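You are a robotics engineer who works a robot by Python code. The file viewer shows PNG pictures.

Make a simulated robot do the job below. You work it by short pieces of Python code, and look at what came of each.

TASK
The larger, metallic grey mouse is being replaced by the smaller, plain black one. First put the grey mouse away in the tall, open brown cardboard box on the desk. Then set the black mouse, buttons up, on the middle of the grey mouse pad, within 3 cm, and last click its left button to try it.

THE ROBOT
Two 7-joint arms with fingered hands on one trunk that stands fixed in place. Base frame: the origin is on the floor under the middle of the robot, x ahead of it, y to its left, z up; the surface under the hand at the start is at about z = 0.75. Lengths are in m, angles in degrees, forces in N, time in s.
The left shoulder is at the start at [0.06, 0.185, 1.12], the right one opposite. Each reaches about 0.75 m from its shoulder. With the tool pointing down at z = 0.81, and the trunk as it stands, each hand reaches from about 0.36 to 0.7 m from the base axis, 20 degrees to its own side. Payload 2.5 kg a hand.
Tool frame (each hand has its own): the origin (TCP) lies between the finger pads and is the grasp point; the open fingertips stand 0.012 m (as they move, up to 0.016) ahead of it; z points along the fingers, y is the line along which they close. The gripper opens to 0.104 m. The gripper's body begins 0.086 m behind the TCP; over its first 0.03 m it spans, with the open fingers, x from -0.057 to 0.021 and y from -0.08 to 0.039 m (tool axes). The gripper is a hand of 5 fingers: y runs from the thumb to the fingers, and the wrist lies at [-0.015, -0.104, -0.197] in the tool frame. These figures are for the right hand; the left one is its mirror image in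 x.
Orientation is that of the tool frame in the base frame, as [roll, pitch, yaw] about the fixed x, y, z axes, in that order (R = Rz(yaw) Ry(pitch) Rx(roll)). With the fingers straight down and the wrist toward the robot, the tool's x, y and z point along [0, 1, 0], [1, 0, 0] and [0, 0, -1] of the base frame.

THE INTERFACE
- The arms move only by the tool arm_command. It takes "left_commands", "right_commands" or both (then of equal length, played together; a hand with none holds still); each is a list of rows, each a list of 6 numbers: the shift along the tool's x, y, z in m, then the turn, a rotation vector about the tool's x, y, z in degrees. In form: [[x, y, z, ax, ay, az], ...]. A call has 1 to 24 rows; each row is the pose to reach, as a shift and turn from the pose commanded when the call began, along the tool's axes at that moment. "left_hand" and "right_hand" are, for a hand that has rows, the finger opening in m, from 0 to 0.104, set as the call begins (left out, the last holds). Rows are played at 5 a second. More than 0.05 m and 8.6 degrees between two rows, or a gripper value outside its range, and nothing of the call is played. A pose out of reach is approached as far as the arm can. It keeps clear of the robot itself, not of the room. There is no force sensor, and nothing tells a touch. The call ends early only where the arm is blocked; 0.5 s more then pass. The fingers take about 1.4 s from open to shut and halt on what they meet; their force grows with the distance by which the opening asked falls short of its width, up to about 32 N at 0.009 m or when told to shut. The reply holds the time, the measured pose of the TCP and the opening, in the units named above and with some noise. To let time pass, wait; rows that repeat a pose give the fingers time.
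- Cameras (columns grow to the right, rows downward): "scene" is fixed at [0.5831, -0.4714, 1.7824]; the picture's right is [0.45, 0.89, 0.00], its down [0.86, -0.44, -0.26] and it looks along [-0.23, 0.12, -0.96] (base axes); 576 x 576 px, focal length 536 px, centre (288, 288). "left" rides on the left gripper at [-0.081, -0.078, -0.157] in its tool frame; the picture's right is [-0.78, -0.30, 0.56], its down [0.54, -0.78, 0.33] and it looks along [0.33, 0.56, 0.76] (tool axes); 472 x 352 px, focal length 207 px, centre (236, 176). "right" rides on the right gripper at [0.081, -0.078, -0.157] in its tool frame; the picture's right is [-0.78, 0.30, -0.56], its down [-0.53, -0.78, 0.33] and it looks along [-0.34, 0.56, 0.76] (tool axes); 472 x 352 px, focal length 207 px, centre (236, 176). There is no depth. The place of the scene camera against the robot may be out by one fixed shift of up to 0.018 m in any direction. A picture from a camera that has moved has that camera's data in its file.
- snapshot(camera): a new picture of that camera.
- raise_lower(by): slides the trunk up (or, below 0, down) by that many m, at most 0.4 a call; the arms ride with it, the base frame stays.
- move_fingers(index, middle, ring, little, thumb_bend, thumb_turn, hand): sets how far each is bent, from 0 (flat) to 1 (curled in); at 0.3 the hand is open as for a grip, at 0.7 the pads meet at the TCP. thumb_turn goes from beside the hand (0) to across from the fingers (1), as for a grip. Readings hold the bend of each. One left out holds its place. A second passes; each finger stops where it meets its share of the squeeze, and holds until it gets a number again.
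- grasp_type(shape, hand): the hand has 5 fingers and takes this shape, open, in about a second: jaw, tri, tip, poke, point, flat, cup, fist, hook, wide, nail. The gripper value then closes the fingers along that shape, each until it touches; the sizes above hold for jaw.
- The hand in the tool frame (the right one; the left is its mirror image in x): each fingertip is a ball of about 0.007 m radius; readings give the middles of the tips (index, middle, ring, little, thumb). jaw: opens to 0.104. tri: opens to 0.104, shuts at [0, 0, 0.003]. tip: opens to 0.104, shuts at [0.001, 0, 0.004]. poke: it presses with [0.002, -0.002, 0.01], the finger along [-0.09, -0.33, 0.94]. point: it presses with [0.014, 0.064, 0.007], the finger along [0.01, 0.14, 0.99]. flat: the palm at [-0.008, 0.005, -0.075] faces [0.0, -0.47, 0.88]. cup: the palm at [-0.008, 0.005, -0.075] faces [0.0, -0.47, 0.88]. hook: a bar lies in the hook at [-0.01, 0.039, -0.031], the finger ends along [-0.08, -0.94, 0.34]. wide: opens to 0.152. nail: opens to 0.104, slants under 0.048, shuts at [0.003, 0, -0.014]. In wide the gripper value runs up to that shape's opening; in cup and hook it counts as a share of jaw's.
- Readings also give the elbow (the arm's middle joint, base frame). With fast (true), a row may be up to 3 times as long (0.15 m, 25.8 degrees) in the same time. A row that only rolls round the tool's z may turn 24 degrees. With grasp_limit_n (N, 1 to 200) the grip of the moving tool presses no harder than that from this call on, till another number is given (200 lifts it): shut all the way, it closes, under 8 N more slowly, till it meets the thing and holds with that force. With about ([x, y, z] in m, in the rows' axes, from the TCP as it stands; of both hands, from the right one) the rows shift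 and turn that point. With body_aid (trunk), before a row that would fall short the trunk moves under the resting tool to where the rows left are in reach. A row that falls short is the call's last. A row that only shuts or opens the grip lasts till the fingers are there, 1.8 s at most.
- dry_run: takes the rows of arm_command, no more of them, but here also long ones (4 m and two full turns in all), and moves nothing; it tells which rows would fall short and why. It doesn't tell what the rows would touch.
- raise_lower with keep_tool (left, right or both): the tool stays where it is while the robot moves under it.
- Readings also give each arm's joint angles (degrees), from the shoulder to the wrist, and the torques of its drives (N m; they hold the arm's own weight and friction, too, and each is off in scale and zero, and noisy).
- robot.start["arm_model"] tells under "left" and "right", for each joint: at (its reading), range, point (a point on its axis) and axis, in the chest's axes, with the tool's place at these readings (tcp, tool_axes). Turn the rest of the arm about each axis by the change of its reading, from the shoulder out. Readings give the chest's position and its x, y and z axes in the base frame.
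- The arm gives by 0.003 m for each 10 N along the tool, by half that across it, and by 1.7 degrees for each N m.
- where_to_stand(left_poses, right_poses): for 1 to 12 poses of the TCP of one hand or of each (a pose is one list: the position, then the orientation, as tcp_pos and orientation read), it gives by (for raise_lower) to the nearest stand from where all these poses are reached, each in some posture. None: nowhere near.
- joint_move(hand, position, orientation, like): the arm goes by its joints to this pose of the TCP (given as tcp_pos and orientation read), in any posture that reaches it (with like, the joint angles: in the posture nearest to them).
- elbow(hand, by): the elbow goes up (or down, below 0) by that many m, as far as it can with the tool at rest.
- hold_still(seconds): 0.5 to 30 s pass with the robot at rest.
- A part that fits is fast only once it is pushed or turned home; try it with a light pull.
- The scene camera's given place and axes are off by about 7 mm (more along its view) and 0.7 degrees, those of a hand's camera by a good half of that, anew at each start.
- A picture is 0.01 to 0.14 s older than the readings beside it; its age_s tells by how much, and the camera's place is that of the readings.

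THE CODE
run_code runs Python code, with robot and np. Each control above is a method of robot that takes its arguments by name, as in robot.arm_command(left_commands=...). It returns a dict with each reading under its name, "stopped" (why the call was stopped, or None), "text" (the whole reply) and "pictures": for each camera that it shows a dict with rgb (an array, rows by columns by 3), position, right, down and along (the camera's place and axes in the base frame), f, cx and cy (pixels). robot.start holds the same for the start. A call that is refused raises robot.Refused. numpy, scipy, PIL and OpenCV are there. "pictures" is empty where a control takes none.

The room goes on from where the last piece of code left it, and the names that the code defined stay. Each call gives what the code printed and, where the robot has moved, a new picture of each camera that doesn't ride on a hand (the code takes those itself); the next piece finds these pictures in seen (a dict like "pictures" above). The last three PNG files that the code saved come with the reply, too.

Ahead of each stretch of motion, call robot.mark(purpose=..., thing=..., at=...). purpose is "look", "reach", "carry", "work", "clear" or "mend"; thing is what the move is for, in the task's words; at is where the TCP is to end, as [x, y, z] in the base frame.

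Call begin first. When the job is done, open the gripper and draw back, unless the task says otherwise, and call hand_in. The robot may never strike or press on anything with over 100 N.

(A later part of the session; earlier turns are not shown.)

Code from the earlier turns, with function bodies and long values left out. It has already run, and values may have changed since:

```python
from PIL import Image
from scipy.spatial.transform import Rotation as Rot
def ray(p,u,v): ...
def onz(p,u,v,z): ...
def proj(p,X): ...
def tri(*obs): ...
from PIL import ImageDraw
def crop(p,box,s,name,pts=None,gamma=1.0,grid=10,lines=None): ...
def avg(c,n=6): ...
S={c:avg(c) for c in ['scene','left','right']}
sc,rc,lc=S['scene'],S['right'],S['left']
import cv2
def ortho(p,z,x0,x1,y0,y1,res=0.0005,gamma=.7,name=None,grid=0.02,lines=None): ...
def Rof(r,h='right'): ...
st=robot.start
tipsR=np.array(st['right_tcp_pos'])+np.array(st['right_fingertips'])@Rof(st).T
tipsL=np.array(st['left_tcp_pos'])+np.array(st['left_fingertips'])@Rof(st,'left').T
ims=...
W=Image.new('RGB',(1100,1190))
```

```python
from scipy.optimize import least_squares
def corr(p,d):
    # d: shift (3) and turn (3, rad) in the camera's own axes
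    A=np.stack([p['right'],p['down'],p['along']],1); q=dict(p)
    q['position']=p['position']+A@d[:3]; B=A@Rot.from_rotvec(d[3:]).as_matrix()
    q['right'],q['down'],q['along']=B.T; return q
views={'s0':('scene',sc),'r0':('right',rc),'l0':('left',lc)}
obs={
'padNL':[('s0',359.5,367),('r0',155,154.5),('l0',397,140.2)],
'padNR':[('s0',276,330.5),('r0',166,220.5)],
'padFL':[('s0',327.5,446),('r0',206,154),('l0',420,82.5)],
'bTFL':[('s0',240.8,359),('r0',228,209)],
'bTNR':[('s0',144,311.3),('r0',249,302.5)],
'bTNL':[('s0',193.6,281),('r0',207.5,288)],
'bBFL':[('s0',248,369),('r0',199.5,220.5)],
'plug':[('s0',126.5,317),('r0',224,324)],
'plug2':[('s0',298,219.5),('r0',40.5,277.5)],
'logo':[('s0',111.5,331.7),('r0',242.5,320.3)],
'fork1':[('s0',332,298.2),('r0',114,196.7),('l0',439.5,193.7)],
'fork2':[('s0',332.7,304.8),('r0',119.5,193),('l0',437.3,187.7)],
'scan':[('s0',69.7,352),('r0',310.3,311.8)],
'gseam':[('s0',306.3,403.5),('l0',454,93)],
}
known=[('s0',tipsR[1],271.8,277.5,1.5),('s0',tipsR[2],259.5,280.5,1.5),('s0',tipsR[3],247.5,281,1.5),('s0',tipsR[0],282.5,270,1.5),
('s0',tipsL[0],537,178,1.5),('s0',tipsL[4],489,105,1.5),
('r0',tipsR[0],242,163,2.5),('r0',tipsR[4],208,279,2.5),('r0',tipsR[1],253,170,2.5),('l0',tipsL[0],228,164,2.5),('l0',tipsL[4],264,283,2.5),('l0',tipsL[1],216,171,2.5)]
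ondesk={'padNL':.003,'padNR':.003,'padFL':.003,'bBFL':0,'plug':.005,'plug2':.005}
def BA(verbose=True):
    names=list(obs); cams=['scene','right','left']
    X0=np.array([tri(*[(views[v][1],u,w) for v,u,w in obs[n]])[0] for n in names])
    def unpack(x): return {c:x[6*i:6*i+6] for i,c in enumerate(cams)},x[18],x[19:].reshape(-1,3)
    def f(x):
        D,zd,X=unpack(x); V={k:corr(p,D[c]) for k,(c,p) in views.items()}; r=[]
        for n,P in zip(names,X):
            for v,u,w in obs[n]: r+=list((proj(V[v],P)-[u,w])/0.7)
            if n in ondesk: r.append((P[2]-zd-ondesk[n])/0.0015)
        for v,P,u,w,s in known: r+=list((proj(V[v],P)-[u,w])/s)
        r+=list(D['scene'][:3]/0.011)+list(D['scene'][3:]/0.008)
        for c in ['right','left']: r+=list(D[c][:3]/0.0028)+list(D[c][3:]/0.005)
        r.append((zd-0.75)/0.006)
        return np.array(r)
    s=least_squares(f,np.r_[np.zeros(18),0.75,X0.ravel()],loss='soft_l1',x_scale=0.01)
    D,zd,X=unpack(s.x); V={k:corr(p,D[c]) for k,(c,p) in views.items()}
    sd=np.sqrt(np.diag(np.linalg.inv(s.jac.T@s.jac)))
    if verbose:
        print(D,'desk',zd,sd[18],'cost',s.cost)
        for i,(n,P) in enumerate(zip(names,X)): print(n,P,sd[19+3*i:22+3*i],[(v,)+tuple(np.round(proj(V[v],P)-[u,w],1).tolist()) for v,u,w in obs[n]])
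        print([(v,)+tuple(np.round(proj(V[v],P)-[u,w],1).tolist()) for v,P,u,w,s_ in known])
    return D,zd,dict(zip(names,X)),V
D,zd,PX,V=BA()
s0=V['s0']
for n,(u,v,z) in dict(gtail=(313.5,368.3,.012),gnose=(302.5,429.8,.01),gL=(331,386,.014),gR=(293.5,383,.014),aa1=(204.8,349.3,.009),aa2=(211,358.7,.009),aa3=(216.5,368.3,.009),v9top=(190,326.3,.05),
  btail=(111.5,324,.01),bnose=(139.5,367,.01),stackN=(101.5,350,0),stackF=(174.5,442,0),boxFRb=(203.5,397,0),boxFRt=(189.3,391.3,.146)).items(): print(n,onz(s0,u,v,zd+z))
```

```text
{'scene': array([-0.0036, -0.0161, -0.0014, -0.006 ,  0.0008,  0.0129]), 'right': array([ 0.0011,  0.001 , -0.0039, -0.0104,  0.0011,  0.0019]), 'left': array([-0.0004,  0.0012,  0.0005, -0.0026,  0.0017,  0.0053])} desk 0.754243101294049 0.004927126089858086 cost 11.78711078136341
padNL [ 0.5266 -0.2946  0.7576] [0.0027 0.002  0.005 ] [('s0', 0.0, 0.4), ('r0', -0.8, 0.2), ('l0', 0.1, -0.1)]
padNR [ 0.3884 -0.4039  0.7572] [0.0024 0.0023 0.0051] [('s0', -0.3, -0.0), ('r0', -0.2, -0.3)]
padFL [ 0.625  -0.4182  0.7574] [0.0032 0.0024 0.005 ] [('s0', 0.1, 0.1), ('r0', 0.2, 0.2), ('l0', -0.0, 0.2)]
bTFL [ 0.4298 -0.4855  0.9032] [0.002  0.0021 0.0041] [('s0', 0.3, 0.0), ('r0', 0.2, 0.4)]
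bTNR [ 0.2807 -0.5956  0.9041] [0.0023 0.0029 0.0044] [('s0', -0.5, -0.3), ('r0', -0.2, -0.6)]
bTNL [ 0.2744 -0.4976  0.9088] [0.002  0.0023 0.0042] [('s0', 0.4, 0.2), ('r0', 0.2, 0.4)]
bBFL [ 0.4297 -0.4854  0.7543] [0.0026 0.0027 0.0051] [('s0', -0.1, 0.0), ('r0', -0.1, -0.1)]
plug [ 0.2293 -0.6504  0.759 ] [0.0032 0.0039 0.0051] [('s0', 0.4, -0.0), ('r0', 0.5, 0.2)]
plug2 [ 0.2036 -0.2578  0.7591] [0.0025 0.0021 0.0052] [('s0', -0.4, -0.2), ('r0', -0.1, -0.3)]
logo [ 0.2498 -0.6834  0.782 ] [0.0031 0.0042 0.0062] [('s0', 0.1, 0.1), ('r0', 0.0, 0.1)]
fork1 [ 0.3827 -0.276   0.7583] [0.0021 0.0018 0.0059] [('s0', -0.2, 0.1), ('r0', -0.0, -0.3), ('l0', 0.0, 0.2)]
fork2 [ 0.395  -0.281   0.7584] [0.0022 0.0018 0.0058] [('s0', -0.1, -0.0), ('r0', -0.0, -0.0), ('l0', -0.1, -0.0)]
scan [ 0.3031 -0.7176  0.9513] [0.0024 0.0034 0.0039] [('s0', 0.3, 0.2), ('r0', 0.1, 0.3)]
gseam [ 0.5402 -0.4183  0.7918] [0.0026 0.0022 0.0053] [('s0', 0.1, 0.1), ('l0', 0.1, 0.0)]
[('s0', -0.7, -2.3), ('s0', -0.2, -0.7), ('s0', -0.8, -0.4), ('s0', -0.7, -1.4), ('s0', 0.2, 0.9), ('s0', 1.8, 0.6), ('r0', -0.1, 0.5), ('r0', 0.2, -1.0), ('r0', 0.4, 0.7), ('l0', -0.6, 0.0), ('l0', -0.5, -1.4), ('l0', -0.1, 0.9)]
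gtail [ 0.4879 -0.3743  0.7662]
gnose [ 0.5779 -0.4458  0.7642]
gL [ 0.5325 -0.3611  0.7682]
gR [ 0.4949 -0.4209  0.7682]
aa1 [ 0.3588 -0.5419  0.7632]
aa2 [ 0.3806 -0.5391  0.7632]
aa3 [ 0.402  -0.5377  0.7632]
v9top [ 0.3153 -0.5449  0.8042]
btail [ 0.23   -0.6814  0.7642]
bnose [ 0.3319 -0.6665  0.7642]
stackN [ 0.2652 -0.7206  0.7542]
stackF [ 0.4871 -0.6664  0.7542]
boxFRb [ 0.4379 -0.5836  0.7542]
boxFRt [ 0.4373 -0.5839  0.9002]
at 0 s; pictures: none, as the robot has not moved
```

```python
from scipy.spatial.transform import Slerp
AM=robot.start['arm_model']['right']
q0=np.array(AM['at']);PT=np.array(AM['point']);AX=np.array(AM['axis']);AX/=np.linalg.norm(AX,axis=1)[:,None];RNG=np.array(AM['range'])
T0=np.array(AM['tcp']);A0=Rot.from_matrix(np.array(AM['tool_axes']).T).as_matrix()
CH=np.array(st['chest position'])
def fk(q,ch=CH):
    R=np.eye(3);t=np.zeros(3);pts=[]
    for i in range(7):
        pts.append(R@PT[i]+t+ch)
        Ri=Rot.from_rotvec(AX[i]*np.radians(q[i]-q0[i])).as_matrix()
        t=t+R@(PT[i]-Ri@PT[i]);R=R@Ri
    return R@T0+t+ch,R@A0,np.array(pts)
def ik(P,R,qs,ch=CH,w=0.0002):
    def f(q):
        p,r,_=fk(q,ch); return np.r_[(p-P)*10,Rot.from_matrix(r@R.T).as_rotvec(),w*(q-qs)]
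    s=least_squares(f,np.clip(qs,RNG[:,0]+3.1,RNG[:,1]-3.1),bounds=(RNG[:,0]+3,RNG[:,1]-3))
    return s.x,np.linalg.norm(s.fun[:6])
def Rz(a): return Rot.from_euler('z',a,degrees=True).as_matrix()
def Rg(head,th,roll=0,thumb='left'):
    # head: heading of the mouse; th: lean of the fingers forward from straight down; roll: about the tool's x
    h=Rz(head)@[1,0,0]; l=Rz(head)@[0,1,0]; t=np.radians(th)
    z=h*np.sin(t)-np.array([0,0,1])*np.cos(t); y=-l if thumb=='left' else l
    return np.stack([np.cross(y,z),y,z],1)@Rot.from_euler('x',roll,degrees=True).as_matrix()
def eul(R): return Rot.from_matrix(R).as_euler('xyz',degrees=True)
CMD=[np.array(st['right_tcp_pos']),Rof(st)]
def rows_of(poses,base=None):
    P0,R0=base or CMD
    return [list(map(float,np.r_[R0.T@(P-P0),Rot.from_matrix(R0.T@R).as_rotvec(degrees=True)])) for P,R in poses]
def line(a,b,dp=0.04,da=8,n=None):
    ang=np.degrees(Rot.from_matrix(a[1].T@b[1]).magnitude())
    n=n or max(1,int(np.ceil(max(np.linalg.norm(b[0]-a[0])/dp,ang/da))))
    sl=Slerp([0,1],Rot.from_matrix([a[1],b[1]]))
    return [(a[0]+(b[0]-a[0])*t,sl(t).as_matrix()) for t in np.arange(1,n+1)/n]
def follow(poses,q,show=3):
    for i,(P,R) in enumerate(poses):
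        q,e=ik(P,R,q)
        if i%show==show-1 or i==len(poses)-1 or e>0.01: print(i,P,np.round(q),round(e,3),'elbow',fk(q)[2][3])
    return q
G=(np.array([0.521,-0.400,0.779]),Rg(-39,30))
H=(G[0]+[0,0,0.15],G[1])
B=(np.array([0.375,-0.545,0.85]),Rg(95.3,-25))
BH=(B[0]+[0,0,0.16],B[1])
K=(np.array([0.27,-0.675,0.775]),Rg(11,35)); KH=(K[0]+[-.03,0,0.22],K[1])
print(eul(G[1]),eul(B[1]),eul(K[1]))
path=line(CMD,H)+line(H,G)+line(G,H)+line(H,BH)+line(BH,B)+line(B,BH)+line(BH,KH)+line(KH,K)
q=follow(path,q0)
r=robot.dry_run(right_commands=rows_of([H,G,H,BH,B,BH,KH,K])); print(r['text'])
```

```text
[180. -30. -39.] [180.   25.   95.3] [180. -35.  11.]
2 [ 0.3586 -0.3894  1.0863] [ 58. 106. -28. 120.  88. -79.  45.] 0.0 elbow [ 0.0134 -0.4463  1.1708]
5 [ 0.3934 -0.3917  1.0526] [ 51.  95. -27. 126.  65. -88.  76.] 0.0 elbow [ 0.0581 -0.4541  1.1446]
8 [ 0.4282 -0.3939  1.0189] [  53.   76.  -33.  123.   42. -108.   97.] 0.0 elbow [ 0.1305 -0.4439  1.0879]
11 [ 0.463  -0.3962  0.9852] [  81.   67.  -73.  112.   40. -112.  127.] 0.0 elbow [ 0.181  -0.4263  1.107 ]
14 [ 0.4978 -0.3985  0.9515] [  90.   54.  -92.   92.   47. -112.  152.] 0.0 elbow [ 0.2353 -0.3907  1.1199]
17 [ 0.521  -0.4     0.8915] [  82.   43.  -92.   72.   48. -108.  165.] 0.0 elbow [ 0.2697 -0.3535  1.0925]
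20 [ 0.521 -0.4    0.779] [ 69.  36. -92.  58.  43. -95. 169.] 0.0 elbow [ 0.275  -0.3261  1.0362]
23 [ 0.521  -0.4     0.8915] [  81.   43.  -89.   72.   46. -109.  164.] 0.0 elbow [ 0.2689 -0.3535  1.0873]
26 [ 0.5048 -0.4161  0.938 ] [  89.   52.  -94.   85.   46. -110.  150.] 0.0 elbow [ 0.2428 -0.3841  1.1157]
29 [ 0.4804 -0.4403  0.9515] [  93.   64.  -98.   99.   40. -104.  128.] 0.0 elbow [ 0.1953 -0.4189  1.1259]
32 [ 0.4561 -0.4644  0.965 ] [  98.   77. -100.  109.   36.  -93.  102.] 0.0 elbow [ 0.1385 -0.4435  1.1278]
35 [ 0.4318 -0.4886  0.9785] [101.  90. -98. 113.  38. -79.  72.] 0.0 elbow [ 0.0821 -0.4543  1.122 ]
38 [ 0.4074 -0.5128  0.992 ] [103.  98. -94. 110.  51. -68.  36.] 0.0 elbow [ 0.0416 -0.4545  1.1147]
41 [ 0.3831 -0.5369  1.0055] [106. 102. -89. 103.  69. -66.  -4.] 0.0 elbow [ 0.0254 -0.4529  1.1112]
44 [ 0.375 -0.545  0.946] [102. 105. -97. 101.  71. -55. -12.] 0.0 elbow [ 0.0122 -0.4507  1.1075]
47 [ 0.375 -0.545  0.85 ] [  96.  102. -113.   98.   61.  -35.   -1.] 0.0 elbow [ 0.0216 -0.4522  1.1081]
50 [ 0.375 -0.545  0.946] [102. 105. -97. 101.  71. -55. -12.] 0.0 elbow [ 0.0122 -0.4507  1.1072]
53 [ 0.3646 -0.555   1.0088] [108. 104. -88.  99.  74. -67. -12.] 0.0 elbow [ 0.0139 -0.4509  1.1064]
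56 [ 0.3335 -0.585   1.0054] [110. 112. -89.  97.  75. -64.   2.] 0.0 elbow [-0.016  -0.443   1.0934]
59 [ 0.3023 -0.615   1.0019] [112. 117. -89.  94.  75. -63.  17.] 0.0 elbow [-0.0386 -0.4335  1.0801]
62 [ 0.2712 -0.645   0.9985] [115. 122. -89.  90.  74. -62.  32.] 0.0 elbow [-0.054  -0.4245  1.0681]
65 [ 0.24  -0.675  0.995] [117. 125. -88.  85.  73. -63.  47.] 0.0 elbow [-0.0629 -0.4178  1.0586]
68 [ 0.255 -0.675  0.885] [ 125.  128. -111.   82.   70.  -45.   47.] 0.0 elbow [-0.0611 -0.4083  1.0275]
71 [ 0.27  -0.675  0.775] [ 141.  129. -135.   67.   71.  -30.   39.] 0.0 elbow [-0.0298 -0.4034  0.9883]
every row is in reach
right fingertips at the last pose, as now bent (base frame): [[0.288, -0.729, 0.776], [0.275, -0.733, 0.765], [0.259, -0.736, 0.759], [0.236, -0.738, 0.766], [0.26, -0.615, 0.773]]
at 0 s; pictures: scene
```

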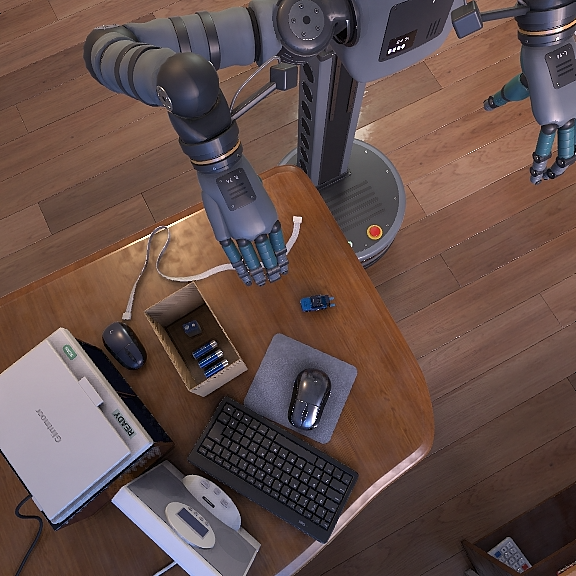

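```python
CMD=[np.array([0.3238,-0.3871,1.12]),Rof(st)]
def curve(ctrl,Ra,Rb,rs=(0,1)):
    ctrl=np.array(ctrl,float); sl=Slerp([0,1],Rot.from_matrix([Ra,Rb]))
    def f(s):
        c=ctrl.copy()
        while len(c)>1: c=c[:-1]*(1-s)+c[1:]*s
        return c[0],sl(np.clip((s-rs[0])/(rs[1]-rs[0]),0,1)).as_matrix()
    return f
def sample(fs,dp=0.04,da=8.0,ramp=(1.5,1.5)):
    if callable(fs): fs=[fs]
    Pz=[fs[0](0)]+[f(s) for f in fs for s in np.linspace(0,1,201)[1:]]
    c=np.r_[0,np.cumsum([max(np.linalg.norm(b[0]-a[0])/dp,np.degrees(Rot.from_matrix(a[1].T@b[1]).magnitude())/da) for a,b in zip(Pz,Pz[1:])])]
    for n in range(1,200):
        k=np.arange(n); w=np.minimum(1,np.minimum((k+1)/(ramp[0]+.5),(n-k)/(ramp[1]+.5)))
        if w.sum()>=c[-1]: break
    t=np.cumsum(w)/w.sum()*c[-1]
    out=[Pz[int(np.argmin(abs(c-x)))] for x in t]; out[-1]=Pz[-1]; return out
LAST={}
def show(r):
    LAST['r']=r
    for k in ['stopped','clock','right_tcp_pos','right_orientation','right_grip_width','right_bend','right_fingertips','right_joint angles','right_joint torques','chest position']: print(k,r.get(k))
    print('cmd',CMD[0],eul(CMD[1]),'err',np.array(r['right_tcp_pos'])-CMD[0],Rot.from_matrix(Rof(r)@CMD[1].T).as_rotvec(degrees=True))
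def go(poses,**kw):
    assert len(poses)<=24,len(poses)
    r=robot.arm_command(right_commands=rows_of(poses),**kw)
    CMD[0],CMD[1]=poses[-1][0].copy(),poses[-1][1].copy()
    show(r)
    if r['stopped']: print(r['text'])
    return r
H=(np.array([0.521,-0.400,0.875]),Rg(-39,35))
ps=sample(curve([CMD[0],[0.49,-0.385,1.06],H[0]],CMD[1],H[1]),da=8.2)
print(len(ps)); d=robot.dry_run(right_commands=rows_of(ps)); print(d['text'])
if 'every row is in reach' in d['text']:
    robot.mark(purpose='reach',thing='grey mouse',at=[0.521,-0.400,0.779])
    r=go(ps,right_hand=0.094)
    r1=avg('right'); s1=avg('scene'); l1=avg('left'); R1=r
    views['r1']=('right',r1)
    crop(corr(r1,D['right']),(0,0,472,352),3,'a.png',gamma=.7,grid=20,pts=list(PX.values()))
    crop(s1,(220,220,480,480),4,'b.png',gamma=.7,grid=20)
    crop(l1,(272,0,472,250),4,'c.png',gamma=.7,grid=20)
```

```text
18
every row is in reach
right fingertips at the last pose, as now bent (base frame): [[0.49, -0.448, 0.877], [0.479, -0.441, 0.866], [0.466, -0.43, 0.86], [0.45, -0.414, 0.867], [0.559, -0.354, 0.874]]
stopped None
clock 4.7
right_tcp_pos [0.5205, -0.3977, 0.8772]
right_orientation [-179.6, -35.0, -39.1]
right_grip_width 0.0951
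right_bend [0.33, 0.34, 0.34, 0.34, 0.35, 0.98]
right_fingertips [[0.0063, 0.0529, 0.0053], [-0.0103, 0.0545, 0.0039], [-0.0265, 0.0547, -0.0007], [-0.0431, 0.0548, -0.0172], [0.0002, -0.0555, 0.0029]]
right_joint angles [61.2, 41.0, -61.5, 77.1, 21.8, -115.3, 159.0]
right_joint torques [8.82, 2.69, 3.72, 1.46, -0.76, -0.37, -0.03]
chest position [0.0039, -0.0022, 1.1216]
cmd [ 0.521 -0.4    0.875] [180. -35. -39.] err [-0.0005  0.0023  0.0022] [ 0.2545 -0.2064  0.1294]
at 5 s; pictures: scene, a.png, b.png, c.png
```

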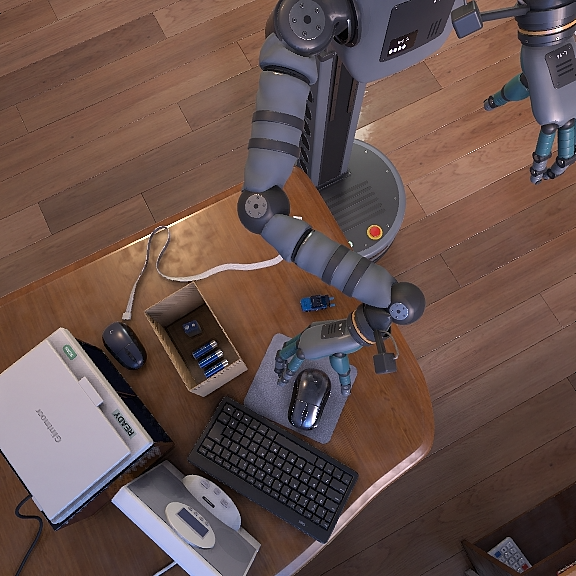

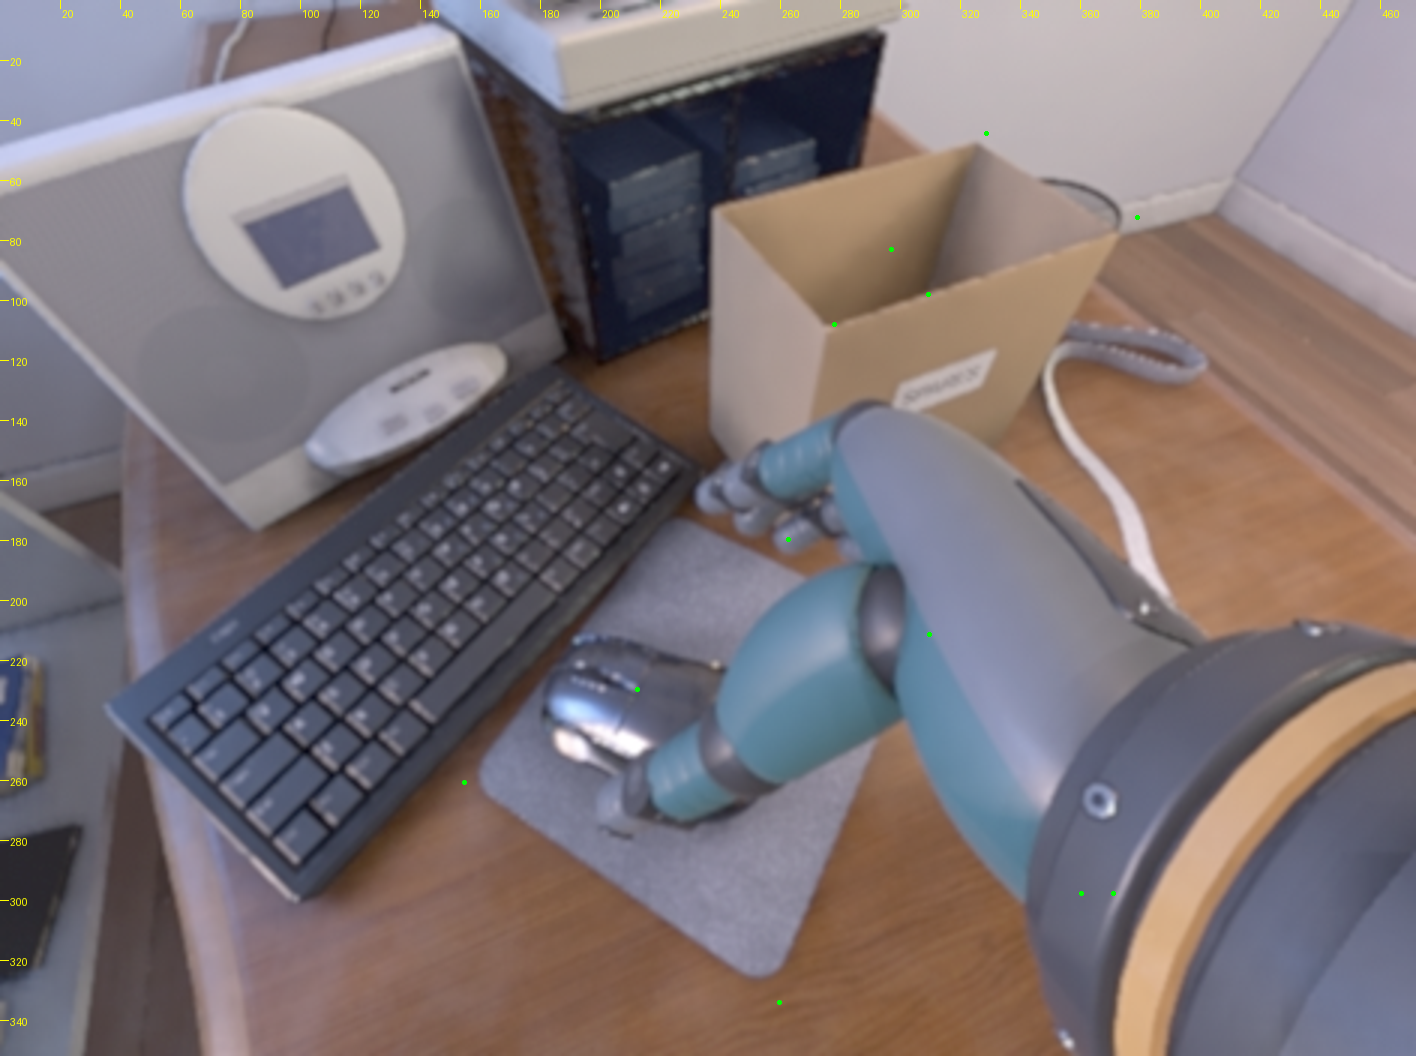

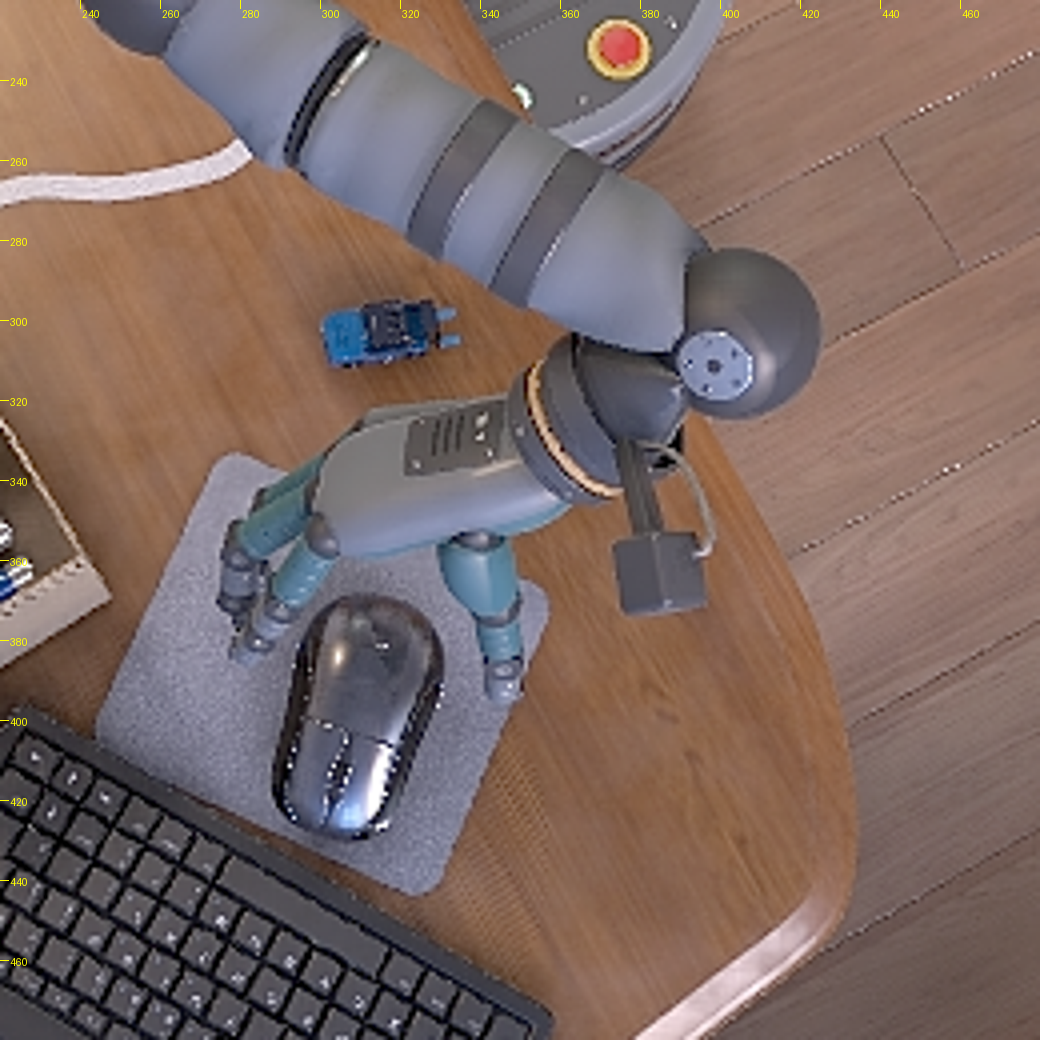

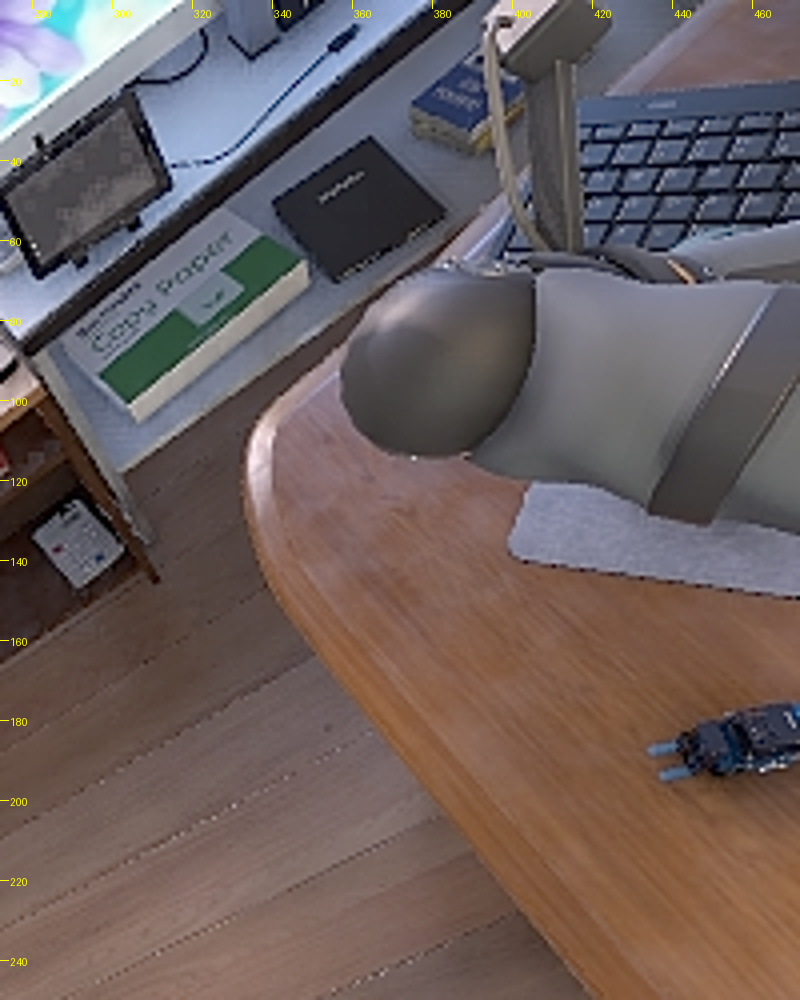

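```python
from scipy.ndimage import map_coordinates,gaussian_filter
def edge(p,a,b,w=2.5,n=25):
    im=gaussian_filter(p['rgb'].astype(float),(.6,.6,0)); a=np.array(a,float);b=np.array(b,float)
    for it in range(2):
        t=(b-a)/np.linalg.norm(b-a); nn=np.array([-t[1],t[0]]); ss=np.linspace(-w,w,51); out=[];G=[]
        C=[a+(b-a)*k for k in np.linspace(0,1,n)]
        for c in C:
            q=c+ss[:,None]*nn-0.5
            prof=np.stack([map_coordinates(im[...,k],[q[:,1],q[:,0]],order=3,prefilter=False) for k in range(3)],1)
            G.append(np.gradient(prof,axis=0))
        G=np.array(G); m=G.mean(0); m=m[np.argmax(np.linalg.norm(m,axis=1))]
        off=np.array([ss[np.argmax(g@m)] for g in G]); k=np.linspace(0,1,n)
        co=least_squares(lambda c:c[0]+c[1]*k-off,[0,0],loss='soft_l1',f_scale=.2).x
        a,b=a+nn*co[0],b+nn*(co[0]+co[1])
    return np.cross(np.r_[a,1],np.r_[b,1])
def X2(l1,l2): x=np.cross(l1,l2); return tuple((x[:2]/x[2]).round(2).tolist())
eS=dict(N=edge(sc,(283,334.2),(351,364)),L=edge(sc,(355.5,377),(331,436)),F=edge(sc,(298,433),(320,443),w=1.5),R=edge(sc,(272,339),(245.5,396)))
eS['F']=edge(sc,(266,418.3),(319,442.3),w=1.2)
eR=dict(N=edge(rc,(156,162),(164.5,212)),L=edge(rc,(161,154.4),(201,154)),R=edge(rc,(173,219),(211,211.5)),F=edge(rc,(212.5,187),(217,204),w=1.5))
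e1=dict(N=edge(r1,(262,316),(290,252)),L=edge(r1,(167,269),(243,321)),F=edge(r1,(164,247),(213,183),w=1.5),R=edge(r1,(232,175.5),(264,190.5)))
eL=dict(N=edge(lc,(405,140.7),(468,149)),L=edge(lc,(400.5,132),(416,91)),F=edge(lc,(425,82.7),(440,82.7),w=1.5))
for c in ['NL','NR','FL','FR']:
    o=[(v,)+X2(e[c[0]],e[c[1]]) for v,e in [('s0',eS),('r0',eR),('r1',e1),('l0',eL)] if c[0] in e and c[1] in e]
    print(c,o); obs['pad'+c]=o
ondesk['padFR']=.003
crop(r1,(225,35,385,175),7,'a.png',gamma=.8)
crop(r1,(150,145,310,290),7,'b.png',gamma=.6)
tips1=np.array(R1['right_tcp_pos'])+np.array(R1['right_fingertips'])@Rof(R1).T
crop(corr(s1,D['scene']),(265,330,365,440),9,'c.png',gamma=.7,pts=tips1)
rr=[robot.snapshot(camera='right') for _ in range(6)]
print([x.get('right_tcp_pos') for x in rr], r1['position'])
```

```text
NL [('s0', 359.51, 368.55), ('r0', 154.4, 154.88), ('r1', 256.99, 331.0), ('l0', 397.39, 139.51)]
NR [('s0', 275.85, 331.38), ('r0', 166.2, 220.16), ('r1', 307.32, 210.58)]
FL [('s0', 327.36, 446.08), ('r0', 207.82, 154.66), ('r1', 155.47, 259.82), ('l0', 420.46, 83.04)]
FR [('s0', 241.31, 406.06), ('r0', 218.89, 209.77), ('r1', 223.97, 171.06)]
[None, None, None, None, None, None] [ 0.5489 -0.3229  1.0515]
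at 5 s; pictures: a.png, b.png, c.png
```

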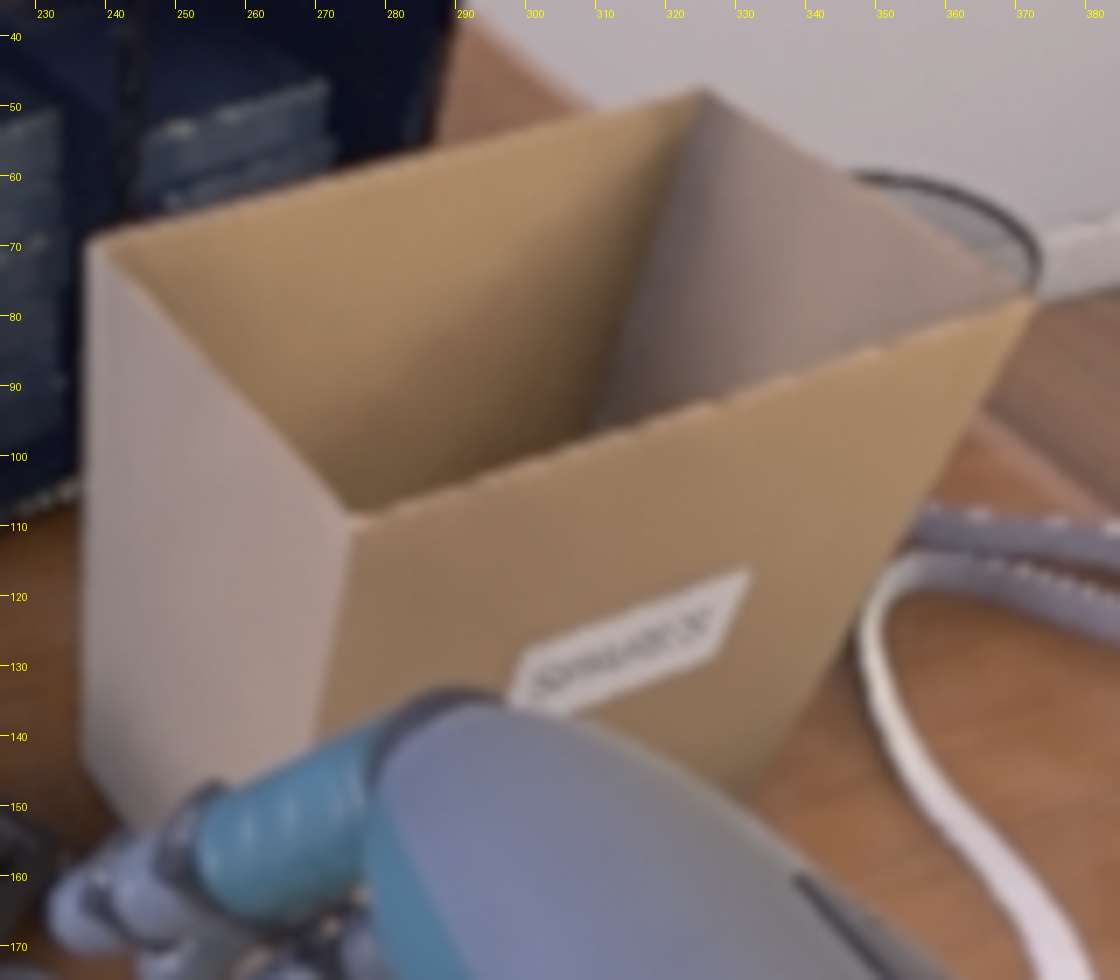

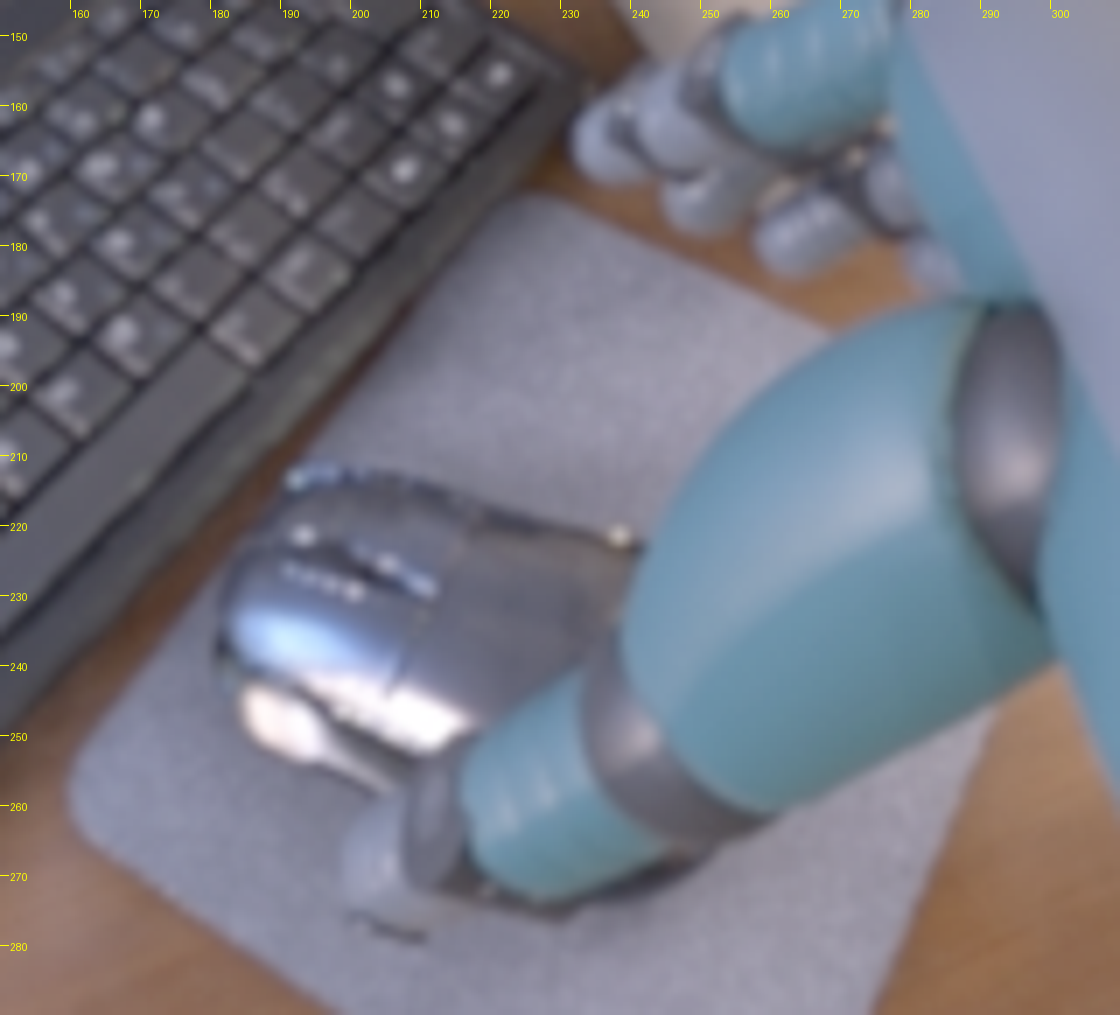

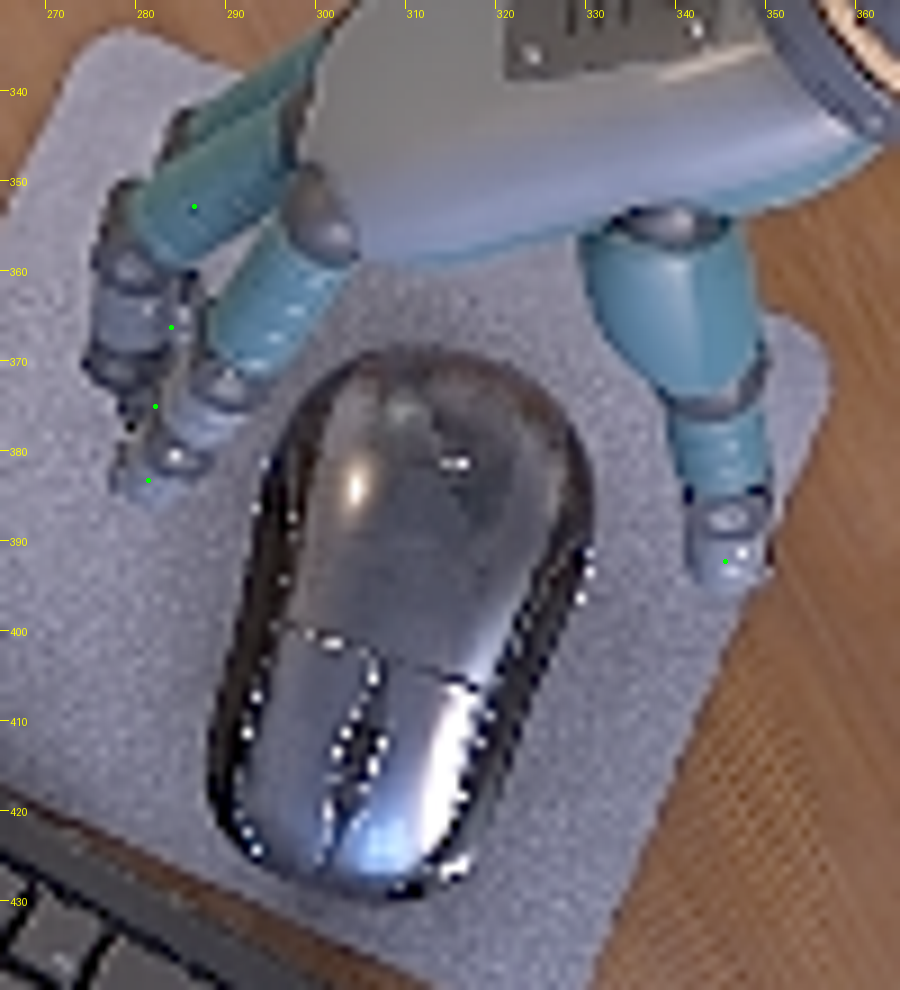

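```python
obs['bTFL'].append(('r1',275.3,109.3)); obs['bTNR'].append(('r1',325.5,47.5)); obs['bTNL'].append(('r1',373.5,77.5))
obs['bTFR']=[('s0',189.0,391.3),('r1',237.3,69)]
obs['bBFR']=[('s0',203.5,397),('r1',236.8,145)]; ondesk['bBFR']=0
obs['gseam'].append(('r1',212.3,229.8))
obs['stF']=[('s0',174.5,442),('r1',200.5,121)]; ondesk['stF']=0
obs['kbFL']=[('s0',325.5,543.5),('r1',35,235.5)]
obs['lab']=[('r0',211,233),('r1',332.3,116)]
known+=[('s0',tips1[0],281,383,1),('s0',tips1[4],345.7,392.5,1),('r1',tips1[0],238,165.3,2),('r1',tips1[1],250.5,172.7,2),('r1',tips1[2],263.3,179,2),('r1',tips1[4],206,271,2)]
def BA(verbose=True):
    names=list(obs); cams=['scene','right','left']; vs=[k for k in views if views[k][0]=='right']; nv=19+6*len(vs)
    X0=np.array([tri(*[(views[v][1],u,w) for v,u,w in obs[n]])[0] for n in names])
    def unpack(x):
        D={c:x[6*i:6*i+6] for i,c in enumerate(cams)}; E={k:x[19+6*i:25+6*i] for i,k in enumerate(vs)}
        V={k:corr(p,D[c]+E.get(k,0)) for k,(c,p) in views.items()}
        return D,x[18],x[nv:].reshape(-1,3),V,E
    def f(x):
        D,zd,X,V,E=unpack(x); r=[]
        for n,P in zip(names,X):
            for v,u,w in obs[n]: r+=list((proj(V[v],P)-[u,w])/0.6)
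            if n in ondesk: r.append((P[2]-zd-ondesk[n])/0.001)
        for v,P,u,w,s in known: r+=list((proj(V[v],P)-[u,w])/s)
        r+=list(D['scene'][:3]/0.011)+list(D['scene'][3:]/0.008)
        for c in ['right','left']: r+=list(D[c][:3]/0.0028)+list(D[c][3:]/0.005)
        for e in E.values(): r+=list(e[:3]/0.0005)+list(e[3:]/0.0015)
        r.append((zd-0.75)/0.006)
        return np.array(r)
    s=least_squares(f,np.r_[np.zeros(18),0.75,np.zeros(nv-19),X0.ravel()],loss='soft_l1',x_scale=0.01)
    D,zd,X,V,E=unpack(s.x)
    sd=np.sqrt(np.diag(np.linalg.inv(s.jac.T@s.jac)))
    if verbose:
        print(D,'desk',zd,sd[18],'cost',s.cost)
        for i,(n,P) in enumerate(zip(names,X)): print(n,P,sd[nv+3*i:nv+3+3*i],[(v,)+tuple(np.round(proj(V[v],P)-[u,w],1).tolist()) for v,u,w in obs[n]])
        print([(v,)+tuple(np.round(proj(V[v],P)-[u,w],1).tolist()) for v,P,u,w,s_ in known])
    return D,zd,dict(zip(names,X)),V
D,zd,PX,V=BA()
crop(V['r0'],(165,155,220,195),18,'a.png',gamma=.6,grid=5)
crop(V['l0'],(417,72,472,137),15,'b.png',gamma=.6,grid=5)
ortho(V['s0'],zd+.015,0.46,0.61,-0.49,-0.33,res=0.00017,grid=.01,name='c.png')
```

```text
{'scene': array([-0.0023, -0.012 , -0.0043, -0.0016, -0.0015,  0.0117]), 'right': array([ 0.0016,  0.0005, -0.0073, -0.0103,  0.0021,  0.0014]), 'left': array([-0.0005,  0.0014,  0.0001, -0.0032,  0.0016,  0.0061])} desk 0.7526522446909175 0.0027322712681581937 cost 32.93777447191904
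padNL [ 0.5275 -0.2959  0.7557] [0.001  0.0009 0.0028] [('s0', -0.2, -0.1), ('r0', 0.4, 0.2), ('r1', -0.0, 0.2), ('l0', -0.1, 0.1)]
padNR [ 0.3885 -0.4054  0.7559] [0.0011 0.0011 0.0028] [('s0', -0.3, -0.2), ('r0', 0.2, 0.1), ('r1', -0.1, 0.4)]
padFL [ 0.6246 -0.4192  0.7557] [0.0011 0.0011 0.0028] [('s0', -0.2, -0.0), ('r0', -1.7, 0.1), ('r1', -0.1, 0.0), ('l0', -0.1, -0.3)]
bTFL [ 0.4303 -0.4867  0.9031] [0.001  0.0012 0.002 ] [('s0', 0.2, 0.3), ('r0', 0.5, 0.3), ('r1', 0.3, 0.1)]
bTNR [ 0.2797 -0.5985  0.9014] [0.0016 0.002  0.0026] [('s0', -0.9, 0.1), ('r0', -0.5, -0.7), ('r1', 0.3, -0.0)]
bTNL [ 0.2731 -0.4998  0.9035] [0.0013 0.0013 0.0023] [('s0', 0.3, 0.9), ('r0', -0.5, 0.4), ('r1', -0.0, -0.3)]
bBFL [ 0.4292 -0.4863  0.7528] [0.0012 0.0014 0.0029] [('s0', -0.0, 0.1), ('r0', -0.2, 0.1)]
plug [ 0.2277 -0.6525  0.7575] [0.0017 0.0022 0.0029] [('s0', 0.3, -0.0), ('r0', 0.4, 0.2)]
plug2 [ 0.2015 -0.2572  0.7576] [0.0015 0.0014 0.0029] [('s0', -0.0, -0.2), ('r0', 0.1, -0.1)]
logo [ 0.2485 -0.6856  0.7809] [0.0018 0.0025 0.0045] [('s0', -0.0, -0.0), ('r0', -0.0, -0.0)]
fork1 [ 0.3818 -0.2757  0.7577] [0.0011 0.0011 0.004 ] [('s0', 0.1, 0.0), ('r0', 0.2, -0.1), ('l0', 0.1, 0.3)]
fork2 [ 0.3942 -0.2808  0.7579] [0.0011 0.0011 0.0039] [('s0', 0.2, -0.1), ('r0', 0.2, 0.2), ('l0', -0.0, 0.0)]
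scan [ 0.3027 -0.7199  0.9514] [0.0015 0.0021 0.0029] [('s0', -0.1, -0.1), ('r0', -0.0, -0.1)]
gseam [ 0.5398 -0.4185  0.7902] [0.0009 0.0012 0.0033] [('s0', 0.2, -0.1), ('l0', 0.1, 0.2), ('r1', -0.2, -0.2)]
padFR [ 0.4856 -0.5279  0.7554] [0.0011 0.0014 0.0028] [('s0', 0.1, -0.3), ('r0', -0.0, -0.1), ('r1', -0.2, -0.2)]
bTFR [ 0.4384 -0.5853  0.9026] [0.0012 0.0015 0.0022] [('s0', 0.0, 0.4), ('r1', 0.3, -0.0)]
bBFR [ 0.4377 -0.584   0.7522] [0.0013 0.002  0.003 ] [('s0', 0.5, -0.0), ('r1', 0.0, -1.3)]
stF [ 0.4874 -0.6684  0.7533] [0.0015 0.0021 0.003 ] [('s0', -0.3, 0.4), ('r1', 0.5, 1.6)]
kbFL [ 0.7633 -0.5011  0.78  ] [0.0017 0.0016 0.0028] [('s0', -0.5, -0.1), ('r1', -0.1, 0.2)]
lab [ 0.3642 -0.4623  0.8935] [0.0012 0.0014 0.0022] [('r0', -4.8, -0.1), ('r1', -0.2, -0.3)]
[('s0', -0.5, -3.0), ('s0', 0.1, -1.4), ('s0', -0.4, -1.3), ('s0', -0.4, -2.1), ('s0', -0.5, 0.8), ('s0', 1.3, 1.1), ('r0', -0.5, 0.9), ('r0', 0.2, -2.6), ('r0', -0.2, 1.0), ('l0', -0.5, -0.2), ('l0', -0.3, -2.1), ('l0', 0.1, 0.6), ('s0', 0.8, 0.1), ('s0', 0.1, -0.3), ('r1', 0.5, 0.9), ('r1', 0.5, 0.1), ('r1', 0.9, -0.0), ('r1', 1.4, -0.9)]
at 5 s; pictures: a.png, b.png, c.png
```

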